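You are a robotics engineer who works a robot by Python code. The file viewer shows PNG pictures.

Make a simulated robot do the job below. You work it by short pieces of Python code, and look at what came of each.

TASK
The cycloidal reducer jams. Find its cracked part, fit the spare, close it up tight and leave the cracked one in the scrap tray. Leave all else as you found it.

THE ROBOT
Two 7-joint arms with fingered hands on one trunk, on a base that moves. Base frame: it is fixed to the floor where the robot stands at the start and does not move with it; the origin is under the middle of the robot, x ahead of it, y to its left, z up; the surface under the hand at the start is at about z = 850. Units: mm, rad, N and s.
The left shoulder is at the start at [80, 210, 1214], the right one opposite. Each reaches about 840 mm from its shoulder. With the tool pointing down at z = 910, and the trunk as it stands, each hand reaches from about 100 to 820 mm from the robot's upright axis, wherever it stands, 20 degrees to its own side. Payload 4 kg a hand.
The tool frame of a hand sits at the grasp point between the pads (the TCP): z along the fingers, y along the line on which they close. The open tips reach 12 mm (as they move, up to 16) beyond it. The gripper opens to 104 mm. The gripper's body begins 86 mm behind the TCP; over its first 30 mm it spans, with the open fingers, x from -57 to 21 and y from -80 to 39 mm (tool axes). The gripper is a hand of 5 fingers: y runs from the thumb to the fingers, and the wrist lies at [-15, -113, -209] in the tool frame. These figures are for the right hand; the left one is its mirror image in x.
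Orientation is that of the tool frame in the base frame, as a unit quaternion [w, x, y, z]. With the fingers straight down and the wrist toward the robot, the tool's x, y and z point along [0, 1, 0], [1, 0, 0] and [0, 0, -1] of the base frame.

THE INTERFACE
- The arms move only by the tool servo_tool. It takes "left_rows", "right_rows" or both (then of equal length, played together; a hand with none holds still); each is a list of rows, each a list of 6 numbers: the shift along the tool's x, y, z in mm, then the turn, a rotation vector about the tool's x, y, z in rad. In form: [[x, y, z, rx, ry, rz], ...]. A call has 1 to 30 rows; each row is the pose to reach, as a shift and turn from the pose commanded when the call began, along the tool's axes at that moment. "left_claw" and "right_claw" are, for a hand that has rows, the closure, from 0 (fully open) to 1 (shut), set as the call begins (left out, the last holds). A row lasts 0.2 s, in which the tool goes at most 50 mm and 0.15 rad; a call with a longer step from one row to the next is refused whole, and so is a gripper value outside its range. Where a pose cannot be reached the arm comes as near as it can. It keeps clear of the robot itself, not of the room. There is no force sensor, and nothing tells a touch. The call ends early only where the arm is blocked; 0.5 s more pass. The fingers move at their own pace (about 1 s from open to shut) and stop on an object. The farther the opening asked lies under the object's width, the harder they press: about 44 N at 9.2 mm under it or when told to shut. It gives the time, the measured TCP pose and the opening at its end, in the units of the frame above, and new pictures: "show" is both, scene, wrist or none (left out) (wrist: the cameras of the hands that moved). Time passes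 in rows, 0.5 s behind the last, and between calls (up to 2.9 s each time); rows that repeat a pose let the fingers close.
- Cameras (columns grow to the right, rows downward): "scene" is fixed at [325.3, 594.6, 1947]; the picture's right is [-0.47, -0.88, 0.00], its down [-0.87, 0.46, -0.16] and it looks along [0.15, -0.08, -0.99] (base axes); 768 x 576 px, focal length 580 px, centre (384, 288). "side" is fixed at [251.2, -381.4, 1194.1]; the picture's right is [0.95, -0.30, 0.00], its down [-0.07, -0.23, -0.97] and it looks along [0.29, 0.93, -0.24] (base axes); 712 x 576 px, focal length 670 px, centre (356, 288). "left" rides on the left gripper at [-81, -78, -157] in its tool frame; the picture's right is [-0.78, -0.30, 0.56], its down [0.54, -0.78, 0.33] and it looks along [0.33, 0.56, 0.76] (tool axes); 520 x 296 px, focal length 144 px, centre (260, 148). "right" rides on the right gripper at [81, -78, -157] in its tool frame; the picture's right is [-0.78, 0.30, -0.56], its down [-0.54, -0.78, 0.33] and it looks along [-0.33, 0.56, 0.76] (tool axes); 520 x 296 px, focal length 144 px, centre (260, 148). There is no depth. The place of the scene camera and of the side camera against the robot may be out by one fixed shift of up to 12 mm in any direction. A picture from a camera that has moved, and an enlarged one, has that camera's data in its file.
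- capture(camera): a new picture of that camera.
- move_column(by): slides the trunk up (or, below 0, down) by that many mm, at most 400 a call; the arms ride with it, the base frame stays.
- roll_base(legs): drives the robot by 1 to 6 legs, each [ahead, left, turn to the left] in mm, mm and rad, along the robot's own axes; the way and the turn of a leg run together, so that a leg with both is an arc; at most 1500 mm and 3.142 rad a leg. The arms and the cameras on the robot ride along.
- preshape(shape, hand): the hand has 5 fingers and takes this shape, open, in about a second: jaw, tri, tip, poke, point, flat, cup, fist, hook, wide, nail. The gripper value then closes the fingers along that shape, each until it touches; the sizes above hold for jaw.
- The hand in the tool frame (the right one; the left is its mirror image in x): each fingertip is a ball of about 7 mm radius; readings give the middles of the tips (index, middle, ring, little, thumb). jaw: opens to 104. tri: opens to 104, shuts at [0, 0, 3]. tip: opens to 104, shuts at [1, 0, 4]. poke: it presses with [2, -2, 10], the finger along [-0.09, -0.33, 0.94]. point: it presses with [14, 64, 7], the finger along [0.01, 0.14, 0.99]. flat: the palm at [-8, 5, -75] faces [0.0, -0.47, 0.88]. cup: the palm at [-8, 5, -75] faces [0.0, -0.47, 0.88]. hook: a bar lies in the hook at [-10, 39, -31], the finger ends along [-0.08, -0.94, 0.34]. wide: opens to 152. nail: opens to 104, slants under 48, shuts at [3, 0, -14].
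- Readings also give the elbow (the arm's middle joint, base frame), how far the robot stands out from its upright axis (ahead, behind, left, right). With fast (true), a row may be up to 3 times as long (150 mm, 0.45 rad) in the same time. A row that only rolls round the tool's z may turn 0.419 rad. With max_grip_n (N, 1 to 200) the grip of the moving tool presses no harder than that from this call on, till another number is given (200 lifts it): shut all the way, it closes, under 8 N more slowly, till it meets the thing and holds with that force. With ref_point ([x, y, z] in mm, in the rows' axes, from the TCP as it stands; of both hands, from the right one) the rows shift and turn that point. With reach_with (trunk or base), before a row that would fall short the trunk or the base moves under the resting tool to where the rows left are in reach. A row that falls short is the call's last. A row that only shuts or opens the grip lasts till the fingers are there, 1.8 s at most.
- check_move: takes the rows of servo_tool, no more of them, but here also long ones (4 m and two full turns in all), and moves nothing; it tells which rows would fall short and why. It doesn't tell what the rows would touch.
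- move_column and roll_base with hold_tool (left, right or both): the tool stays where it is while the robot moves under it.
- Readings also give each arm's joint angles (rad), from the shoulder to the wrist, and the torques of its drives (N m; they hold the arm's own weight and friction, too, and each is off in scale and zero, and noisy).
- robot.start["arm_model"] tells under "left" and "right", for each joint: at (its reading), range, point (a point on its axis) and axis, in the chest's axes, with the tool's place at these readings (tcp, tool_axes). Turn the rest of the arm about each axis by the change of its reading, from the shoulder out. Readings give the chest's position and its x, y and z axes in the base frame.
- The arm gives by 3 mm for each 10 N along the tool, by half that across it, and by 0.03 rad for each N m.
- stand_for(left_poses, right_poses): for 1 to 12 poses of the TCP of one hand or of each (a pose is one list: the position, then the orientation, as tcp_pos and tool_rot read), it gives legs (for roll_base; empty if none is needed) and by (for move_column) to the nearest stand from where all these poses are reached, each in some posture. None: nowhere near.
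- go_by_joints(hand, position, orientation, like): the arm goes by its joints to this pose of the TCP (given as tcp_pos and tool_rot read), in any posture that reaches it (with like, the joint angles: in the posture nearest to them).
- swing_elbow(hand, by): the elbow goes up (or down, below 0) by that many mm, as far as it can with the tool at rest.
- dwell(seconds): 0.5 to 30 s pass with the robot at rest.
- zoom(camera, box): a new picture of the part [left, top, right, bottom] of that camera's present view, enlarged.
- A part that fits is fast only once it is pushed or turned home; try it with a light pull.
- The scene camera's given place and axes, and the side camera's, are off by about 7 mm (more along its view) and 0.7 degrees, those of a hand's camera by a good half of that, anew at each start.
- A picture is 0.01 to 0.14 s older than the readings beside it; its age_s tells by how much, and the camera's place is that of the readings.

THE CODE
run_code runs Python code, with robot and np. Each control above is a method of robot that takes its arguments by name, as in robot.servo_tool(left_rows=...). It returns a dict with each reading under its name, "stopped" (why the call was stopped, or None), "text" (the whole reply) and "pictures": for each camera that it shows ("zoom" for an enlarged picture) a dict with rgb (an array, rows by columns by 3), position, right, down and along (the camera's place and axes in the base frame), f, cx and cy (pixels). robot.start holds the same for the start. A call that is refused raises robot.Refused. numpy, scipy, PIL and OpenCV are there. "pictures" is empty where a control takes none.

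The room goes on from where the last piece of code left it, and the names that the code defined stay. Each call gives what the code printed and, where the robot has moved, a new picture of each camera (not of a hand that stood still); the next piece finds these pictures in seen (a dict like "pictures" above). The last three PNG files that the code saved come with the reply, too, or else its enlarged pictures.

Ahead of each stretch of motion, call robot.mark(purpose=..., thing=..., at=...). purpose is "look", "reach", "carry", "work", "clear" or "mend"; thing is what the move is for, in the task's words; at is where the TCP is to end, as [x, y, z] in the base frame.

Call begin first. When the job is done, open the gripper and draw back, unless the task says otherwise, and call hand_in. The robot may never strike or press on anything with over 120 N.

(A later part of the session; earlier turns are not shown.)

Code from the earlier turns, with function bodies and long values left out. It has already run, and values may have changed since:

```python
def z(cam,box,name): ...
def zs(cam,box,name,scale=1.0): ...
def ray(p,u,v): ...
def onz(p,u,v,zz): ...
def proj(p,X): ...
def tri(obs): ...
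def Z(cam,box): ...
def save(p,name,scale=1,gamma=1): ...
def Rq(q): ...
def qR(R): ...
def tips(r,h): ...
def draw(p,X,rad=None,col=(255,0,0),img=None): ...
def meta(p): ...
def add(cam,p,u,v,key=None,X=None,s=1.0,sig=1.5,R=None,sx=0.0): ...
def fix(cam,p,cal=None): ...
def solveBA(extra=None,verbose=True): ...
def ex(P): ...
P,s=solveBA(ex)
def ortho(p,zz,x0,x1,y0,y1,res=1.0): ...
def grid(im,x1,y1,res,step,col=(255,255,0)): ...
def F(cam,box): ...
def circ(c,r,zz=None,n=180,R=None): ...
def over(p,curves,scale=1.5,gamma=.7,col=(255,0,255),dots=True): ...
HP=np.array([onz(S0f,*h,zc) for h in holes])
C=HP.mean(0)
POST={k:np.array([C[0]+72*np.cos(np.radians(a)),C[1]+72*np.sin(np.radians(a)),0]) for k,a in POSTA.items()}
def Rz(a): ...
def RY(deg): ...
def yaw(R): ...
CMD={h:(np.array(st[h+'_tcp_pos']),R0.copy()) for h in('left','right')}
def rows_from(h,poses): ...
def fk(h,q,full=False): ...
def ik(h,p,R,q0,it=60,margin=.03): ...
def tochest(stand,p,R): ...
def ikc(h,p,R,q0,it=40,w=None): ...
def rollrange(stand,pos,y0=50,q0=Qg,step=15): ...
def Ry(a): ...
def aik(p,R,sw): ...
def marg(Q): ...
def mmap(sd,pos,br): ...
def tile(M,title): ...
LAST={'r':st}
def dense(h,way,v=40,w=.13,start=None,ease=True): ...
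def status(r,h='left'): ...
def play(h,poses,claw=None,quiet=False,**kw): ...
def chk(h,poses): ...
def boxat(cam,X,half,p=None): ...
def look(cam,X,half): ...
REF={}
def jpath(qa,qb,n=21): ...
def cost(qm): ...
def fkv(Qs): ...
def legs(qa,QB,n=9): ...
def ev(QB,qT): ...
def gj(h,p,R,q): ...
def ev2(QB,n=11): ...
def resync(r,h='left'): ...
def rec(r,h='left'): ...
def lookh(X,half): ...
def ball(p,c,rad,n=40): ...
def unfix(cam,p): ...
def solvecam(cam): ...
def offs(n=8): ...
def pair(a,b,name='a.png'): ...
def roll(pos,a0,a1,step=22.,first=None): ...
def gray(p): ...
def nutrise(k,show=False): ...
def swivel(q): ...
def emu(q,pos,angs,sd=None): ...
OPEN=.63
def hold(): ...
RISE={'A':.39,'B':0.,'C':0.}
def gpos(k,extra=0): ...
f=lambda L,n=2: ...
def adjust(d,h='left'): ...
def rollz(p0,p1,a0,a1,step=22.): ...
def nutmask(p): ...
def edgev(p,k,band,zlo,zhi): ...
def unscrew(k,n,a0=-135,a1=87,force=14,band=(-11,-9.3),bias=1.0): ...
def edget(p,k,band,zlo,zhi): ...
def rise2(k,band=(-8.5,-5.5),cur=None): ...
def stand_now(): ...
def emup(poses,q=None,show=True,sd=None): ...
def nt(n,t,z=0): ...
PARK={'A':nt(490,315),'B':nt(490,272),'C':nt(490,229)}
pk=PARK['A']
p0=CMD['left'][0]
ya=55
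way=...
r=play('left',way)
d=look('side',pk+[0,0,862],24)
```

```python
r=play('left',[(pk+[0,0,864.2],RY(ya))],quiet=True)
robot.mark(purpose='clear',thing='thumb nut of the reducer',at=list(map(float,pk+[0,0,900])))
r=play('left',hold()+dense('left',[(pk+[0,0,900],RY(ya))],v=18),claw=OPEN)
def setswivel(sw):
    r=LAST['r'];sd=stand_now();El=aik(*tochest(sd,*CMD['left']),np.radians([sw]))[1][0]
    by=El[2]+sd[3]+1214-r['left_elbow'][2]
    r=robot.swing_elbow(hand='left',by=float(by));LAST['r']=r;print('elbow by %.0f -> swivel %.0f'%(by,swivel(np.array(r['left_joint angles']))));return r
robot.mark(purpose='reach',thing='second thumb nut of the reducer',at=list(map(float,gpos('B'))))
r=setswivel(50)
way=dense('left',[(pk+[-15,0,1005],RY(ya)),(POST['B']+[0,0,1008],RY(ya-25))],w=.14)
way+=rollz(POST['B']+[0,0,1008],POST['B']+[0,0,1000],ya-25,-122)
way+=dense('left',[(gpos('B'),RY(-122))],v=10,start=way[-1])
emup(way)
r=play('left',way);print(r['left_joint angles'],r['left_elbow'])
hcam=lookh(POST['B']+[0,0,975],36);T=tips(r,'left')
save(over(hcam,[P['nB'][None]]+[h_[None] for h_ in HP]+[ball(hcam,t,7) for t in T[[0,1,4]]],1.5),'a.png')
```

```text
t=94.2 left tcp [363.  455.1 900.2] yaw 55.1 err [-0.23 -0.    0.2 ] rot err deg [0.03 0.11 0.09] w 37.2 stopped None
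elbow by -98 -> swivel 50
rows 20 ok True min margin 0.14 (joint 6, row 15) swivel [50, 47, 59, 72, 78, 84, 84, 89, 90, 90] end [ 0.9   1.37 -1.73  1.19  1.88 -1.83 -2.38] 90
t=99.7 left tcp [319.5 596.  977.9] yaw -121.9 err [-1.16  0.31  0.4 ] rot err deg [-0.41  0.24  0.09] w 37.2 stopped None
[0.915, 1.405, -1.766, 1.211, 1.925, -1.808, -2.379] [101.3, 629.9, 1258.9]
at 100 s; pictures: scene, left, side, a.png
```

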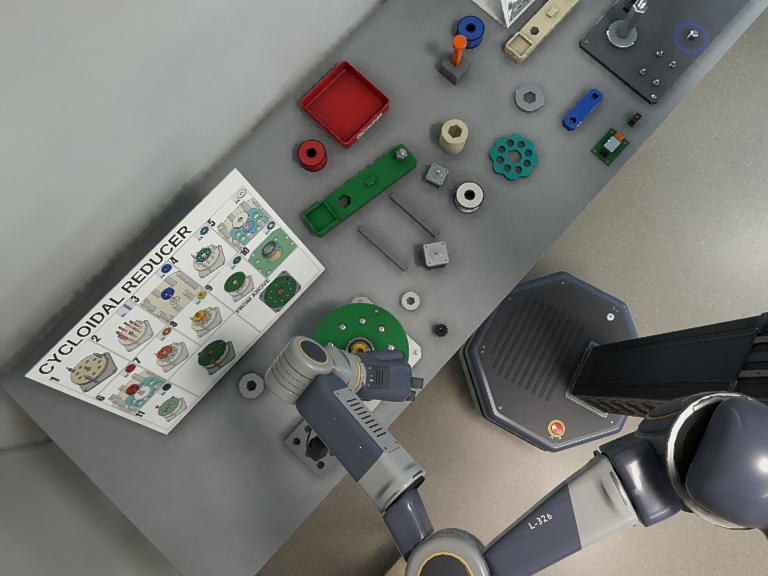

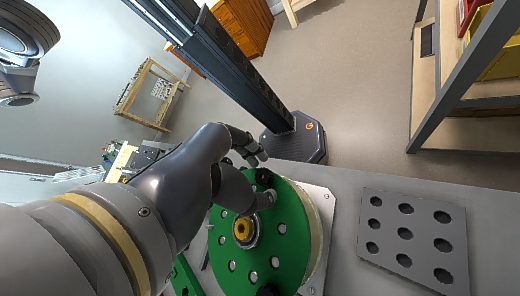

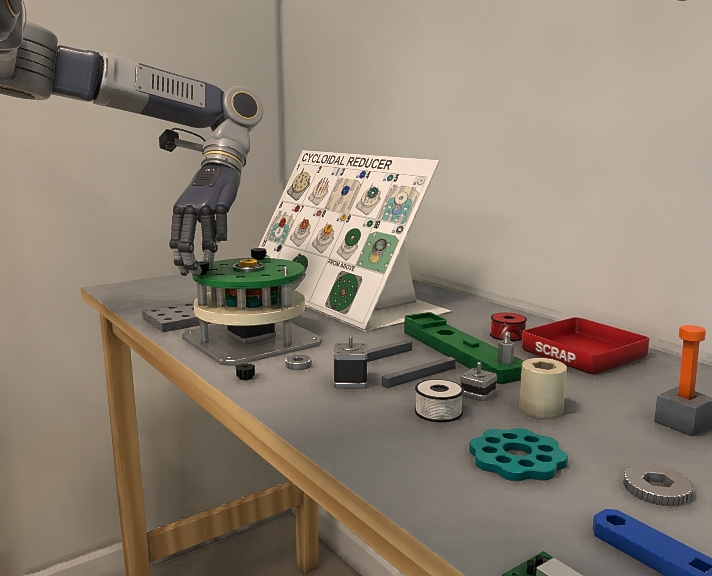

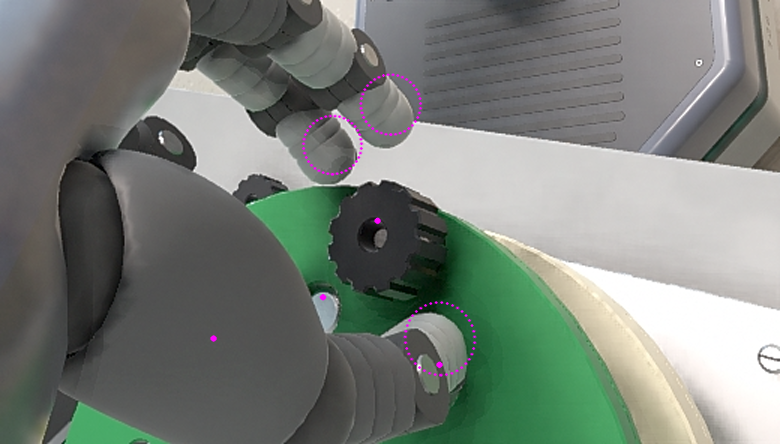

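```python
def unscrew(k,n,a0,a1,band=(-8.5,-5.5),bias=1.0,first=False):
    for i in range(n):
        a=yaw(CMD['left'][1]);exp=(a1-a0)/360
        if first and i==0:
            r=play('left',hold()+roll(gpos(k),a0,a1,first=[.25]),claw=1,max_grip_n=30,quiet=True)
        else:
            play('left',hold()+rollz(CMD['left'][0],gpos(k),a,a0),claw=OPEN,quiet=True)
            r=play('left',hold()+rollz(gpos(k),gpos(k,exp+bias),a0,a1),claw=1,max_grip_n=14,quiet=True)
        m,e,cur=rise2(k,band);q=np.array(r['left_joint angles'])
        print(f"t={r['t']} rise {m} (expected {RISE[k]+exp:.2f}, edge {e}) swivel {swivel(q):.0f} margin {marg(q):.2f} w {r['left_width']} err",np.array(r['left_tcp_pos'])-CMD['left'][0])
        odd=abs(m-RISE[k]-exp)>.6;RISE[k]=RISE[k]+exp
        if odd or marg(q)<.03 or swivel(q)>100: break
    save(over(cur,[circ(POST[k],12,979.7+RISE[k],40)],1)[60:460,130:590],'a.png');return r
robot.mark(purpose='work',thing='second thumb nut of the reducer',at=list(map(float,gpos('B'))))
r=unscrew('B',7,-122,89,first=True)
```

```text
t=103.8 rise 0.71 (expected 0.59, edge 1.3) swivel 55 margin 0.18 w 0.0 err [ 0.54 10.61  1.8 ]
t=111.3 rise 1.22 (expected 1.17, edge 0.5) swivel 64 margin 0.19 w 16.3 err [-0.56  0.51 -1.57]
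t=119.5 rise 1.63 (expected 1.76, edge 1.2) swivel 66 margin 0.21 w 17.8 err [ 2.44 -0.19  0.14]
t=127.5 rise 2.28 (expected 2.34, edge 0.6) swivel 68 margin 0.21 w 16.2 err [ 0.64  0.71 -1.04]
t=136.1 rise 2.91 (expected 2.93, edge 1.0) swivel 70 margin 0.22 w 16.3 err [ 1.54  0.51 -0.13]
t=144.8 rise 3.46 (expected 3.52, edge 0.8) swivel 69 margin 0.22 w 16.1 err [ 0.44  0.01 -0.42]
t=153.0 rise 4.09 (expected 4.10, edge 0.6) swivel 69 margin 0.21 w 16.8 err [ 1.34  0.11 -1.6 ]
at 153 s; pictures: scene, left, side, a.png
```

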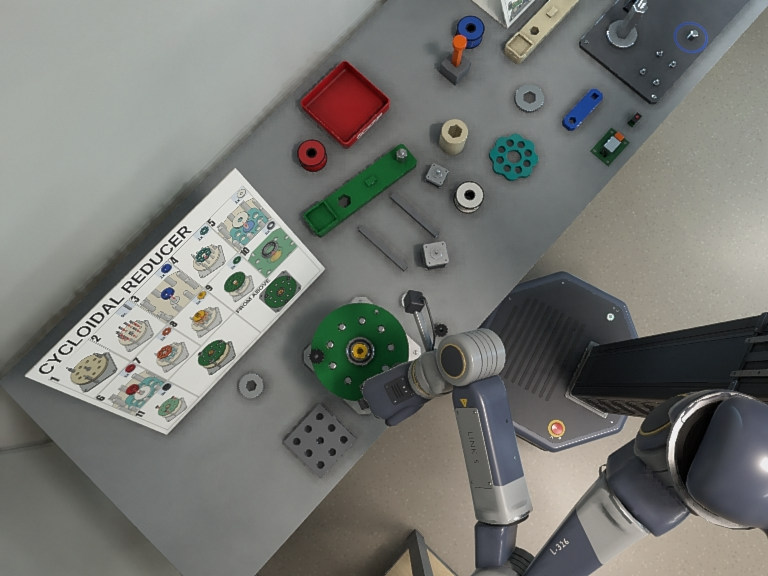

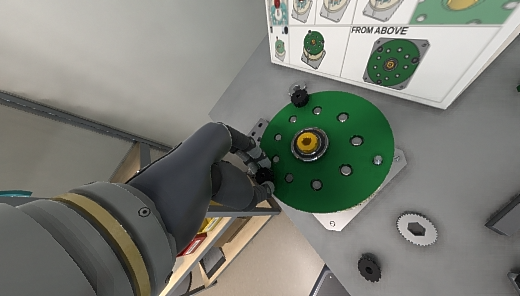

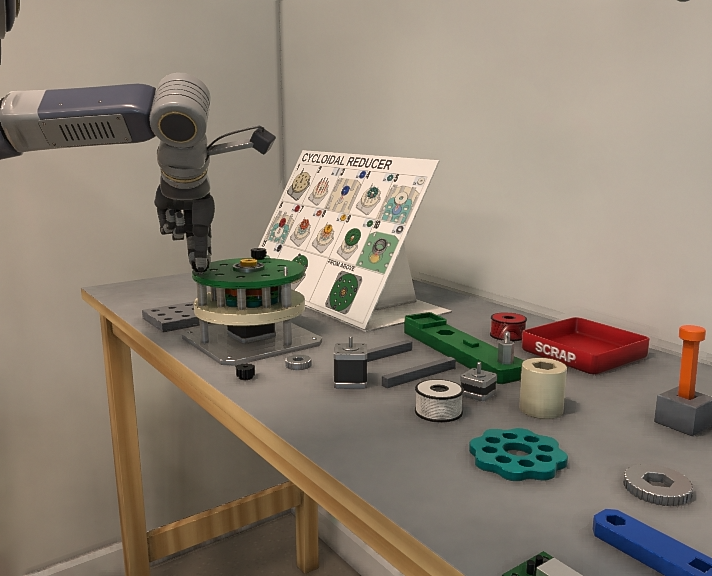

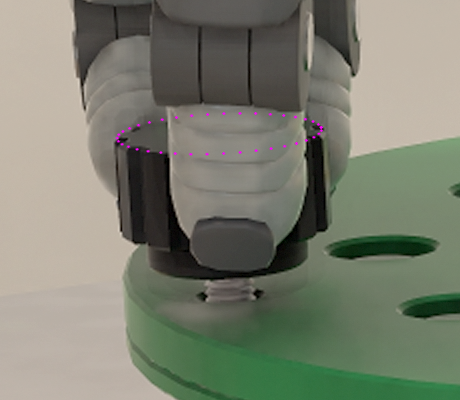

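```python
p0=CMD['left'][0].copy()
r=play('left',[(p0+[0,0,1.2],RY(94)),(p0+[0,0,2.5],RY(98))])
RISE['B']=5.2;m,e,cur=rise2('B');print(m,e,r['left_fingertips'])
save(over(cur,[circ(POST['B'],12,979.7+4.1,40)],1)[60:460,130:590],'a.png')
```

```text
t=153.9 left tcp [321.1 595.3 984.8] yaw 98.0 err [ 0.44 -0.39 -0.3 ] rot err deg [ 0.35 -0.09  0.02] w 16.7 stopped None
6.78 2.8 [[-8.7, 13.5, 3.5], [9.2, 14.7, 3.9], [25.3, -5.4, -66.2], [37.1, -5.3, -70.6], [-0.6, -16.6, 3.0]]
at 154 s; pictures: scene, left, side, a.png
```

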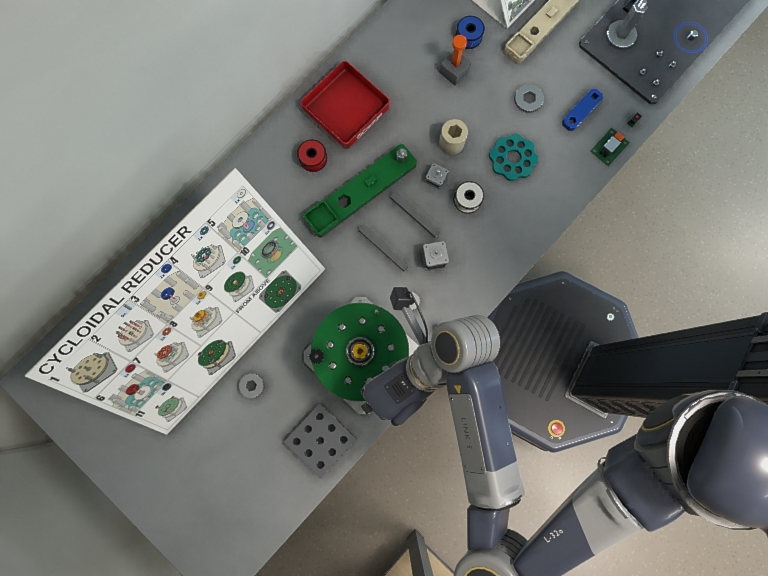

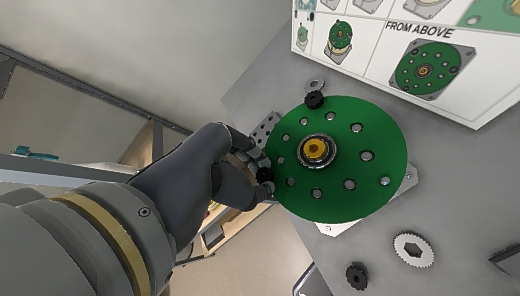

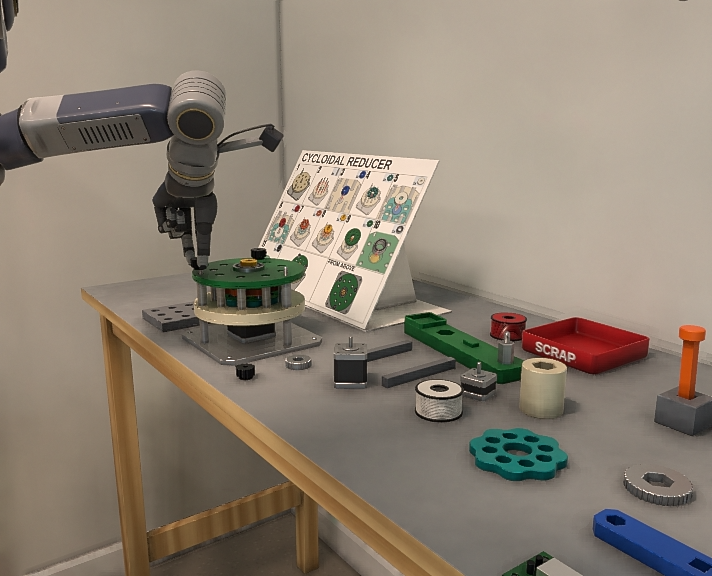

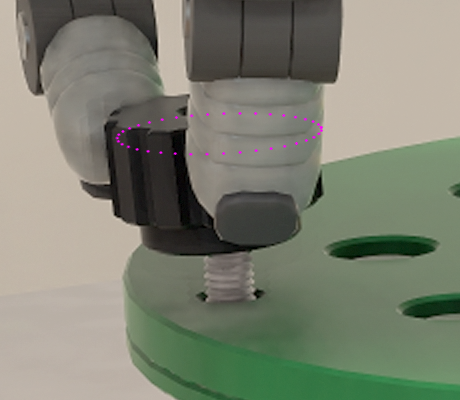

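```python
def parknut(k,ya=55):
    pk=PARK[k];p0=CMD['left'][0].copy();a=yaw(CMD['left'][1])
    robot.mark(purpose='carry',thing='thumb nut of the reducer',at=list(map(float,pk+[0,0,864.2])))
    dirn=(pk-p0)*[1,1,0];dirn/=np.linalg.norm(dirn)
    way=dense('left',[(p0+[0,0,14],RY(a)),(p0+dirn*30+[0,0,24],RY(a-12)),(pk-dirn*25+[0,0,1005],RY(ya+5)),(pk+[0,0,970],RY(ya)),(pk+[0,0,880],RY(ya)),(pk+[0,0,864.2],RY(ya))],v=[7,25,40,40,40,8],w=.14)
    emup(way);r=play('left',way)
    robot.mark(purpose='clear',thing='thumb nut of the reducer',at=list(map(float,pk+[0,0,900])))
    r=play('left',hold()+dense('left',[(pk+[0,0,900],RY(ya))],v=18),claw=OPEN,quiet=True)
    print(swivel(np.array(r['left_joint angles'])));return r
r=parknut('B');pk=PARK['B']
robot.mark(purpose='reach',thing='third thumb nut of the reducer',at=list(map(float,gpos('C'))))
r=setswivel(52)
way=dense('left',[(pk+[0,10,1005],RY(ya)),(POST['C']+[0,0,1008],RY(ya-45))],w=.14)
way+=rollz(POST['C']+[0,0,1008],POST['C']+[0,0,1000],ya-45,-98)
way+=dense('left',[(gpos('C'),RY(-98))],v=10,start=way[-1])
qe=emup(way);emup(roll(gpos('C'),-98,113),qe)
r=play('left',way);print(r['left_joint angles'],r['left_elbow'])
hcam=lookh(POST['C']+[0,0,975],36);T=tips(r,'left')
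save(over(hcam,[P['nC'][None]]+[h_[None] for h_ in HP]+[ball(hcam,t,7) for t in T[[0,1,4]]],1.5),'a.png')
```

```text
rows 14 ok True min margin 0.06 (joint 6, row 1) swivel [65, 65, 65, 66, 66, 65, 64, 64, 64, 65, 66, 66, 66, 67] end [ 0.83  0.88 -2.25  1.94  0.05 -1.56  1.93] 67
t=156.9 left tcp [377.4 414.9 864.8] yaw 55.1 err [0.41 0.52 0.6 ] rot err deg [-0.18 -0.18  0.09] w 17.9 stopped None
66.95466399124015
elbow by -41 -> swivel 53
rows 20 ok True min margin 0.05 (joint 6, row 2) swivel [53, 50, 62, 72, 79, 78, 76, 82, 85, 85] end [ 0.52  1.36 -1.54  0.35  1.88 -1.88 -2.42] 85
rows 11 ok True min margin 0.17 (joint 6, row 10) swivel [83, 79, 76, 77, 81, 87, 85, 80, 76, 72, 71] end [ 0.74  1.15 -1.5   1.39  0.55 -1.84  1.95] 71
t=164.3 left tcp [417.7 676.2 978.3] yaw -97.8 err [-0.04  2.23  0.8 ] rot err deg [-0.11  0.01  0.2 ] w 40.3 stopped None
[0.541, 1.346, -1.466, 0.396, 1.82, -1.89, -2.389] [210.7, 604.3, 1235.2]
at 164 s; pictures: scene, left, side, a.png
```

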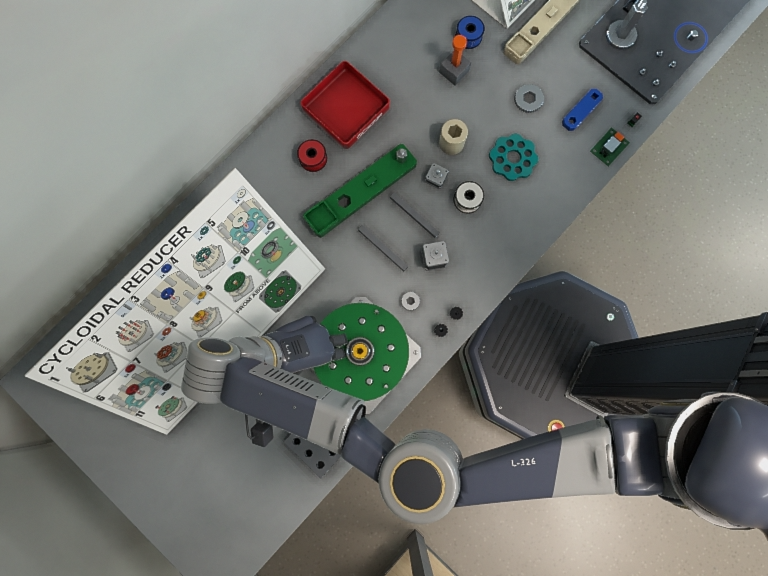

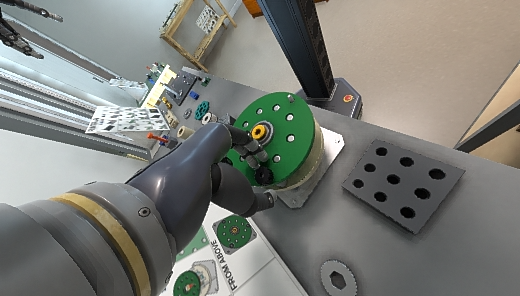

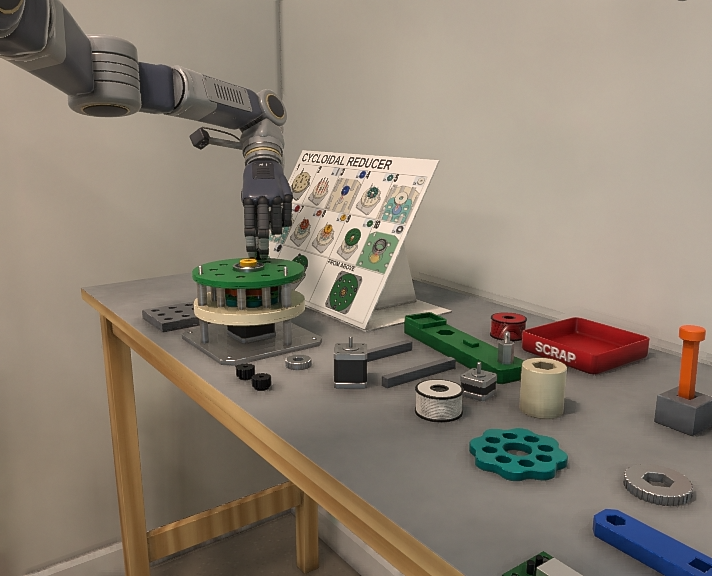

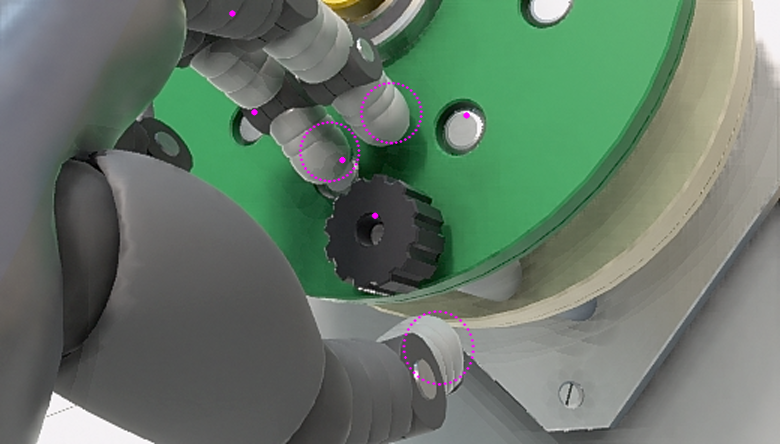

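```python
def unscrew(k,n,a0,a1,band=(-8.5,-5.5),bias=1.0,first=False):
    for i in range(n):
        a=yaw(CMD['left'][1]);exp=(a1-a0)/360
        if first and i==0:
            exp=(a1-a)/360
            r=play('left',hold()+roll(gpos(k),a,a1,first=[.25]),claw=1,max_grip_n=18,quiet=True)
        else:
            play('left',hold()+rollz(CMD['left'][0],gpos(k),a,a0),claw=OPEN,quiet=True)
            r=play('left',hold()+rollz(gpos(k),gpos(k,exp+bias),a0,a1),claw=1,max_grip_n=14,quiet=True)
        m,e,cur=rise2(k,band);q=np.array(r['left_joint angles'])
        print(f"t={r['t']} rise {m} (expected {RISE[k]+exp:.2f}, edge {e}) swivel {swivel(q):.0f} margin {marg(q):.2f} w {r['left_width']} err",np.array(r['left_tcp_pos'])-CMD['left'][0])
        odd=abs(m-RISE[k]-exp)>(.3 if first and i==0 else .6);RISE[k]=RISE[k]+exp
        if odd or marg(q)<.03 or swivel(q)>102 or r['left_width']<10: break
    save(over(cur,[circ(POST[k],12,979.7+RISE[k],40)],1)[60:460,130:590],'a.png');return r
robot.mark(purpose='work',thing='third thumb nut of the reducer',at=list(map(float,gpos('C'))))
r=unscrew('C',7,-95,117,first=True)
```

```text
t=168.7 rise 0.57 (expected 0.60, edge 1.7) swivel 57 margin 0.06 w 17.0 err [0.86 1.73 1.2 ]
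t=176.7 rise 1.14 (expected 1.19, edge 2.2) swivel 59 margin 0.06 w 17.7 err [ 1.76 -0.47 -0.19]
t=184.2 rise 1.78 (expected 1.77, edge 1.9) swivel 60 margin 0.07 w 17.7 err [1.26 0.03 1.83]
t=192.3 rise 2.39 (expected 2.36, edge 2.2) swivel 67 margin 0.10 w 15.8 err [ 0.96 -0.47 -0.16]
t=200.5 rise 3.0 (expected 2.95, edge 2.0) swivel 86 margin 0.22 w 15.0 err [ 1.46 -0.07 -0.05]
t=208.5 rise 3.58 (expected 3.54, edge 1.4) swivel 91 margin 0.27 w 17.1 err [ 1.16  1.03 -1.14]
t=217.0 rise 4.07 (expected 4.13, edge 1.2) swivel 93 margin 0.28 w 15.1 err [ 0.06 -0.07  1.17]
at 217 s; pictures: scene, left, side, a.png
```

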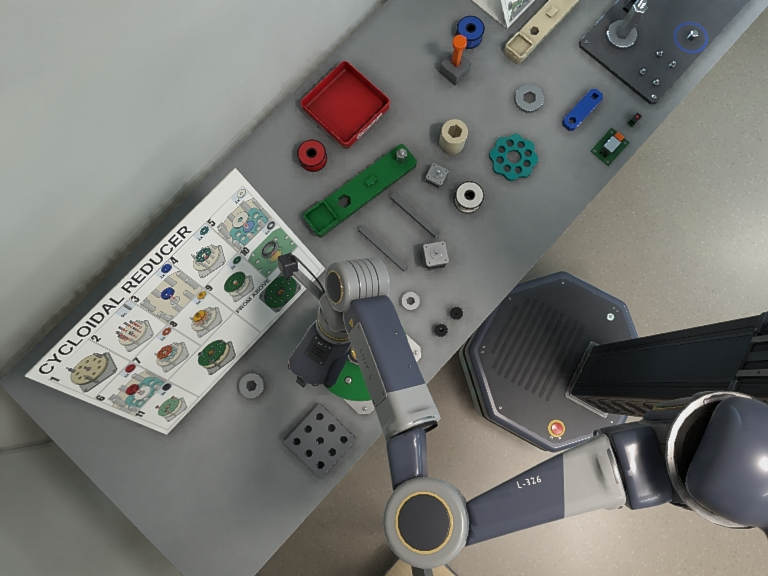

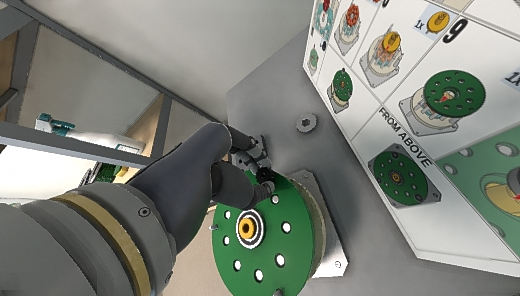

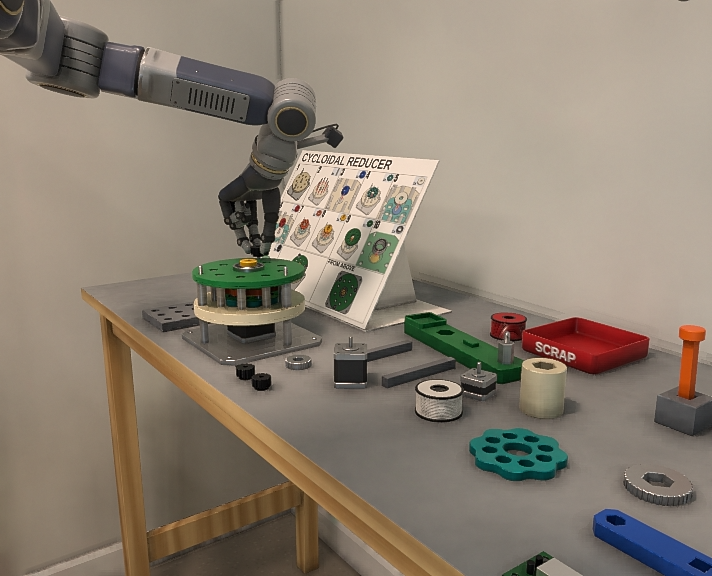

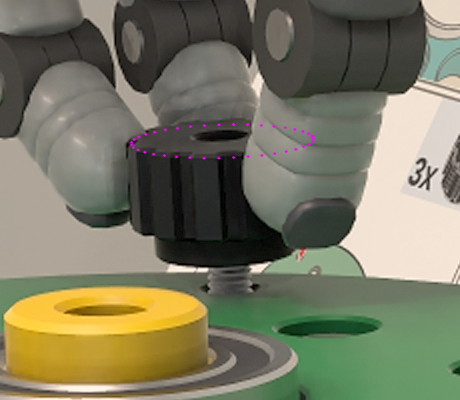

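```python
p0=CMD['left'][0].copy()
r=play('left',[(p0+[0,0,1.2],RY(123)),(p0+[0,0,2.5],RY(128))])
RISE['C']=5.2;m,e,cur=rise2('C');print(m,e,r['left_fingertips'])
pair(over(REF['dC'],[circ(POST['C'],12,979.7,40)],1)[60:460,130:590],over(cur,[circ(POST['C'],12,979.7+4.1,40)],1)[60:460,130:590])
```

```text
t=217.9 left tcp [418.3 674.3 984.5] yaw 128.2 err [ 0.56  0.33 -0.63] rot err deg [ 0.04 -0.11  0.17] w 15.6 stopped None
5.79 1.2 [[-9.1, 13.5, 4.4], [9.1, 14.7, 3.6], [25.3, -4.1, -64.7], [36.7, -5.1, -71.5], [0.4, -16.5, 3.2]]
at 218 s; pictures: scene, left, side, a.png
```

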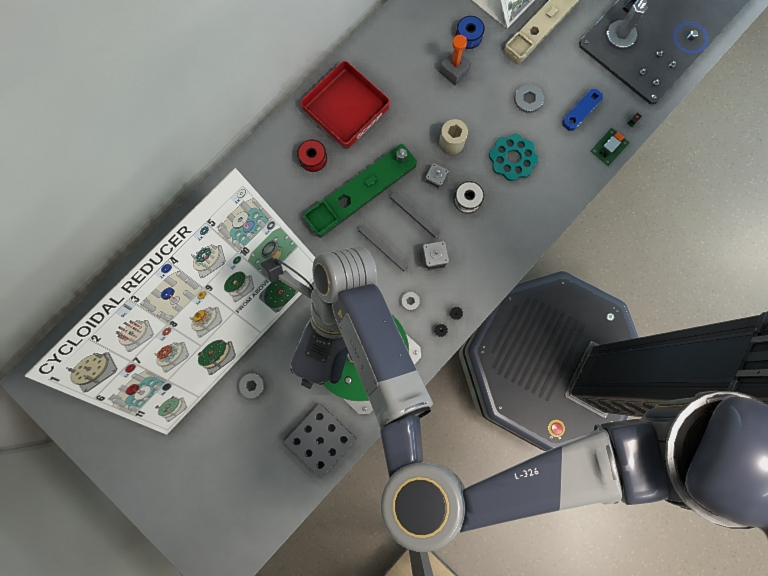

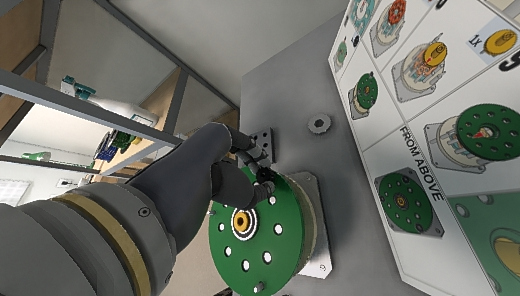

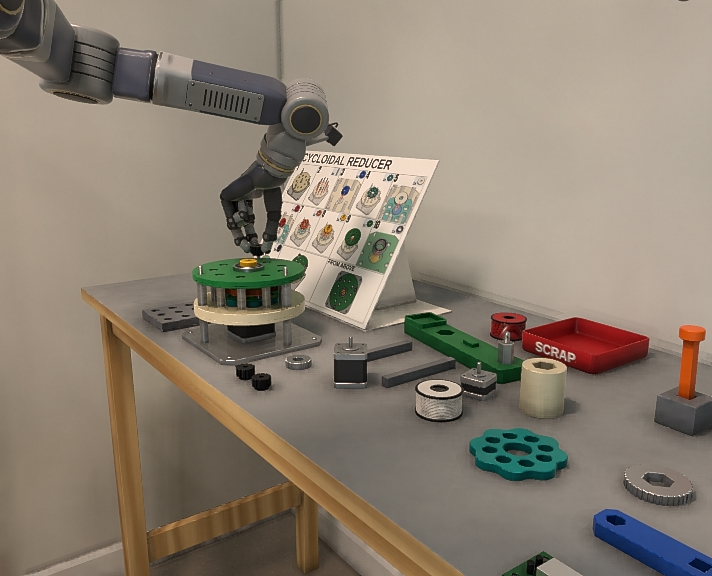

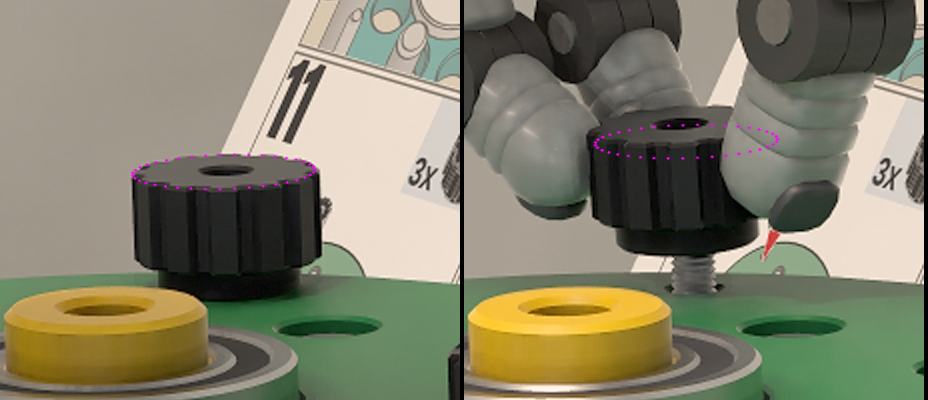

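```python
r=parknut('C')
s=look('scene',C,56);REF['s_open']=s
d=look('side',C-[0,0,8],48);REF['d_open']=d
pair(over(s,[],1),over(d,[circ(POST[k],3,975,20) for k in 'ABC'],1))
```

```text
rows 17 ok True min margin 0.18 (joint 6, row 1) swivel [90, 91, 91, 91, 91, 90, 90, 91, 91] end [ 0.33  1.15 -2.3   1.9   0.39 -1.57  2.4 ] 91
t=221.8 left tcp [391.9 373.9 864.8] yaw 55.2 err [1.15 0.24 0.6 ] rot err deg [0.03 0.11 0.2 ] w 16.7 stopped None
93.4188841577293
at 224 s; pictures: scene, left, side, a.png
```

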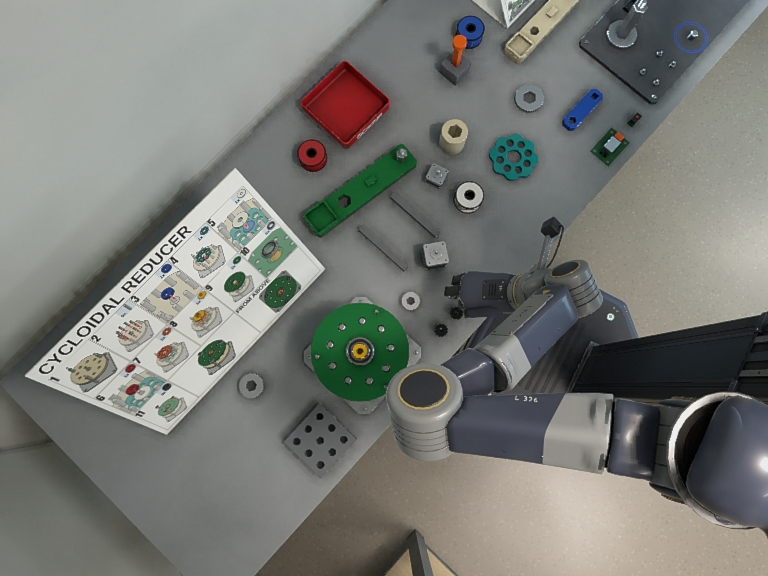

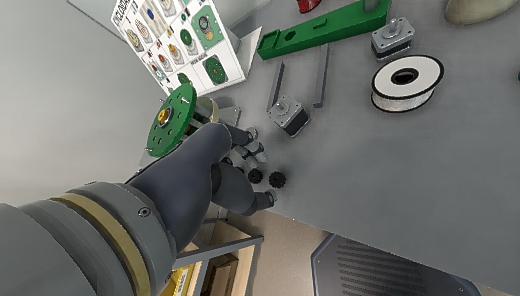

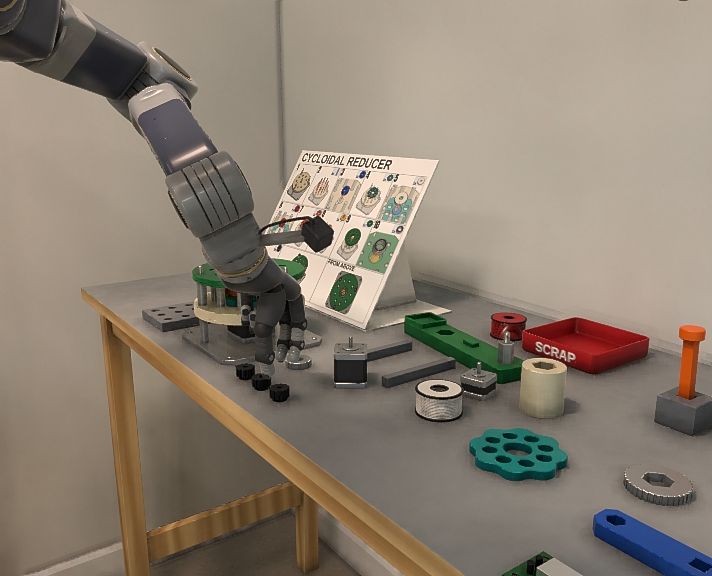

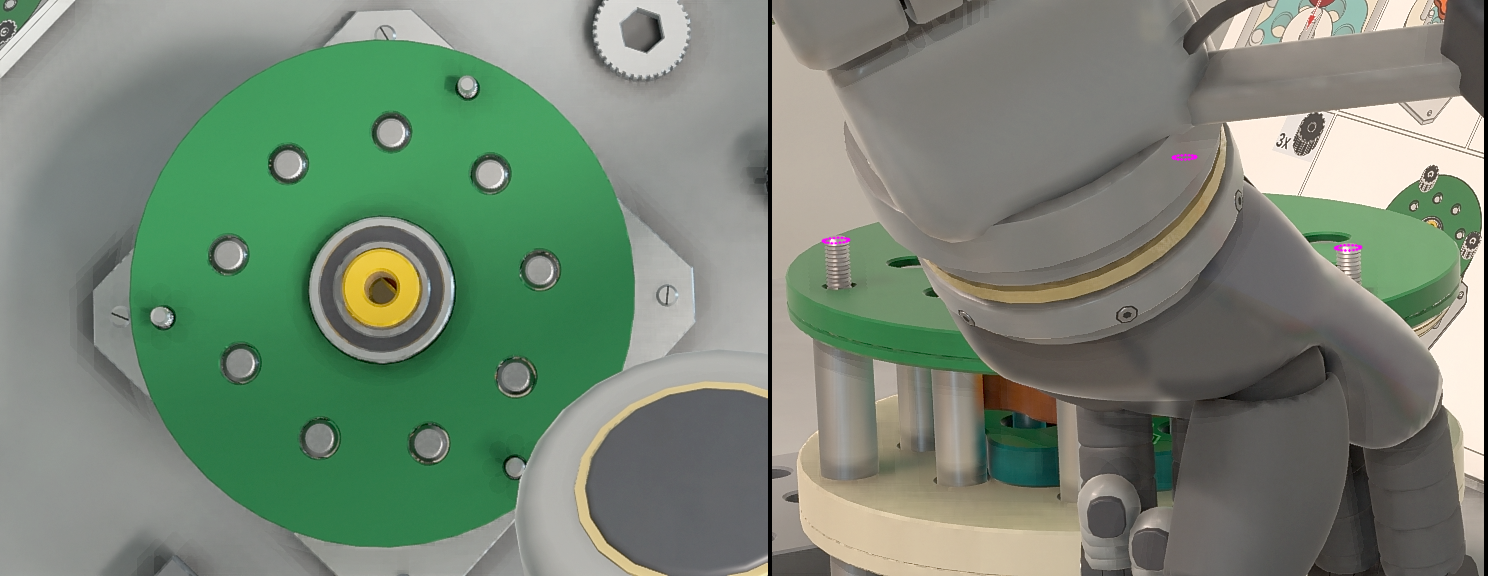

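```python
HUB=np.array([391.9,606.6,0.]);YH=45
PARK['stack']=np.array([300,912,0.])
robot.mark(purpose='reach',thing='output hub with cover and bearing',at=[391.9,606.6,981])
r=setswivel(58);pk=PARK['C']
way=dense('left',[(pk+[0,15,1000],RY(50)),(HUB+[0,-30,1008],RY(YH)),(HUB+[0,0,998],RY(YH)),(HUB+[0,0,982],RY(YH))],v=[40,40,25,8])
qe=emup(way)
emup(dense('left',[(HUB+[0,0,1052],RY(YH)),(PARK['stack']+[0,0,1052],RY(YH)),(PARK['stack']+[0,0,912],RY(YH))],start=way[-1]),qe)
r=play('left',way,claw=.66);T=tips(r,'left');print(r['left_fingertips'])
d=look('side',HUB+[0,0,976],24);hcam=lookh(HUB+[0,0,975],25)
pair(over(d,[ball(d,t,7) for t in T[[0,4]]],1),over(hcam,[P['hub'][None]]+[ball(hcam,t,7) for t in T[[0,1,4]]],1.5))
```

```text
elbow by -113 -> swivel 61
rows 12 ok True min margin 0.08 (joint 6, row 2) swivel [61, 62, 63, 67, 71, 75, 78, 80, 81, 81, 81, 81] end [ 1.26  1.24 -1.81  1.93  0.61 -1.12  1.1 ] 81
rows 15 ok True min margin 0.48 (joint 1, row 5) swivel [82, 82, 83, 84, 84, 85, 85, 84, 83, 82, 80, 80, 79, 78, 78] end [ 1.14  1.18 -1.49  0.66  1.49 -0.7  -0.37] 78
t=229.1 left tcp [391.7 608.  982.6] yaw 45.1 err [-0.2  1.4  0.6] rot err deg [-0.09 -0.21  0.08] w 35.0 stopped None
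[[-8.7, 24.3, 3.1], [8.4, 24.4, 4.1], [26.1, -6.9, -54.7], [35.9, -9.5, -62.0], [0.8, -26.6, 3.2]]
at 229 s; pictures: scene, left, side, a.png
```

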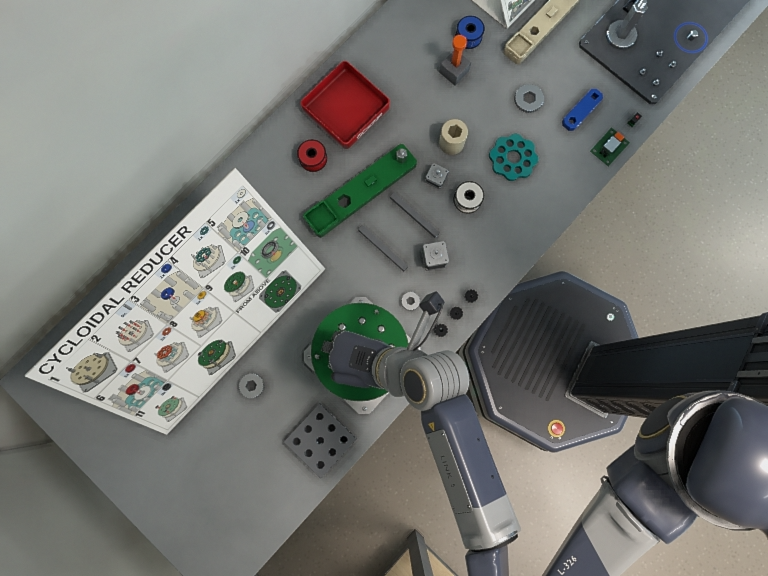

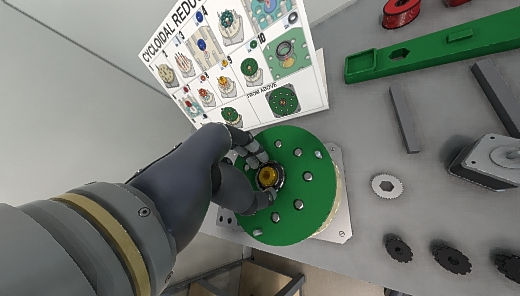

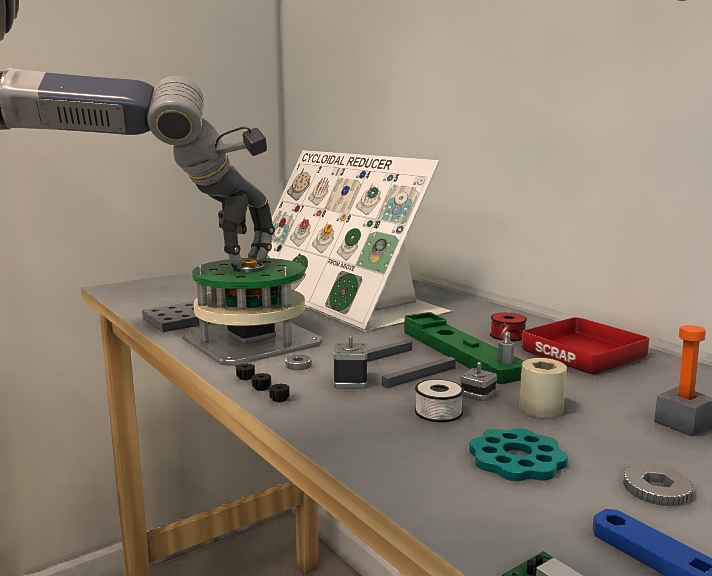

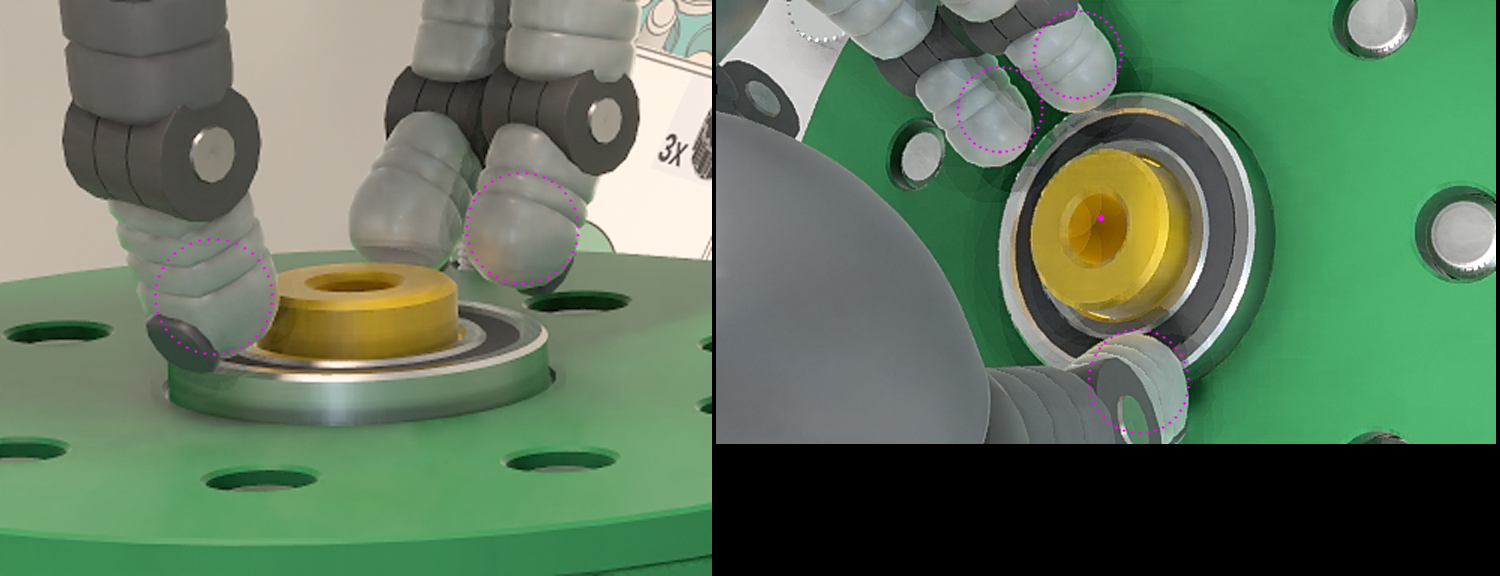

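```python
r=play('left',[(HUB+[0,0,980.8],RY(YH))]*2+[(HUB+[0,0,979.6],RY(YH))],claw=1,max_grip_n=8,quiet=True)
r=play('left',hold(),claw=1,max_grip_n=17);T=tips(r,'left');print(r['left_fingertips'],r['left_joint torques'])
d=look('side',HUB+[0,0,976],24);hcam=lookh(HUB+[0,0,975],25)
pair(over(d,[],1),over(hcam,[P['hub'][None]],1.5))
```

```text
t=230.8 left tcp [393.2 607.2 980.9] yaw 45.1 err [1.3 0.6 1.3] rot err deg [-0.09 -0.21  0.08] w 14.8 stopped None
[[-8.7, 13.0, 4.4], [9.3, 13.0, 3.7], [24.9, -6.8, -60.3], [35.7, -6.6, -66.3], [0.0, -14.9, 2.4]] [-0.28, 10.94, 4.03, 1.88, -0.3, 0.1, -0.08]
at 231 s; pictures: scene, left, side, a.png
```

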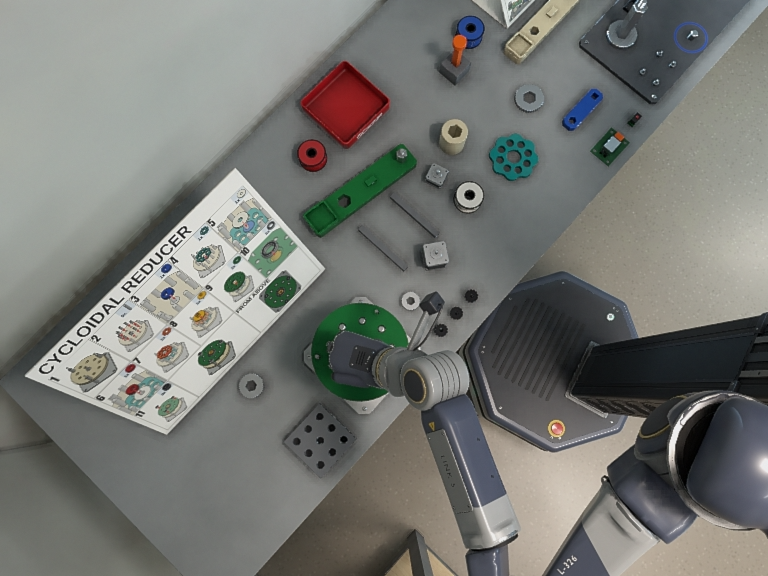

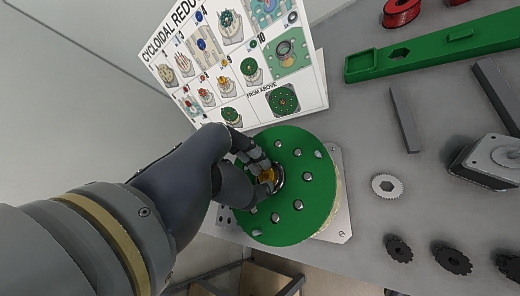

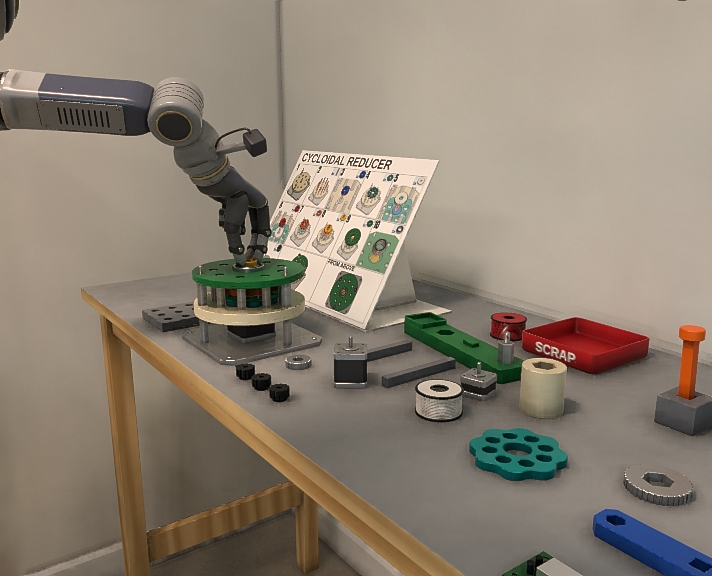

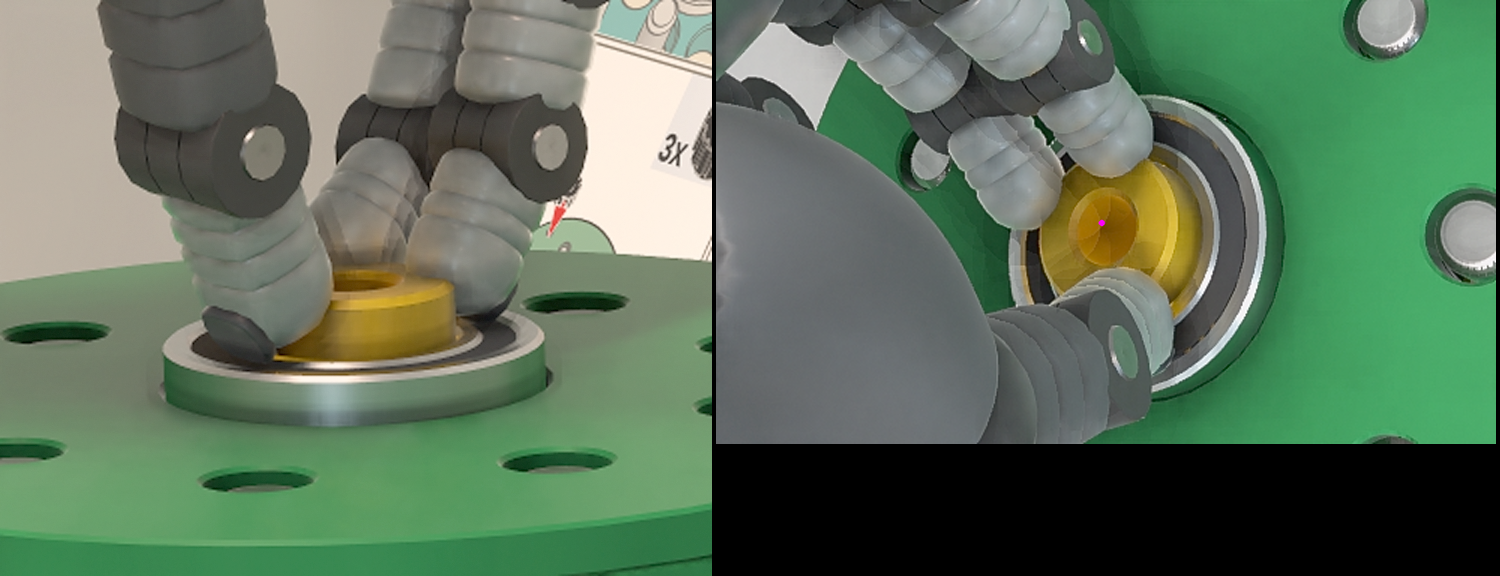

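```python
robot.mark(purpose='carry',thing='output hub with cover and bearing',at=[300,912,912])
r=play('left',[(HUB+[0,0,979.6+z_],RY(YH)) for z_ in(1.5,3.5,6)]);print(r['left_fingertips'],r['left_joint torques'])
d=look('side',HUB+[0,0,976],24);d2=look('side',C-[0,0,8],48)
pair(over(d,[],1),over(d2,[circ(C,82,963.7+4,200)],1))
```

```text
t=231.9 left tcp [390.2 607.6 987.3] yaw 45.1 err [-1.7  1.   1.7] rot err deg [-0.04 -0.11  0.08] w 12.2 stopped None
[[-8.0, 9.0, 3.1], [8.6, 7.6, 1.9], [24.7, -6.1, -61.7], [35.7, -6.6, -66.3], [-1.2, -6.9, 0.1]] [-0.37, 10.11, 3.86, 1.81, -0.24, 0.05, -0.03]
at 232 s; pictures: scene, left, side, a.png
```

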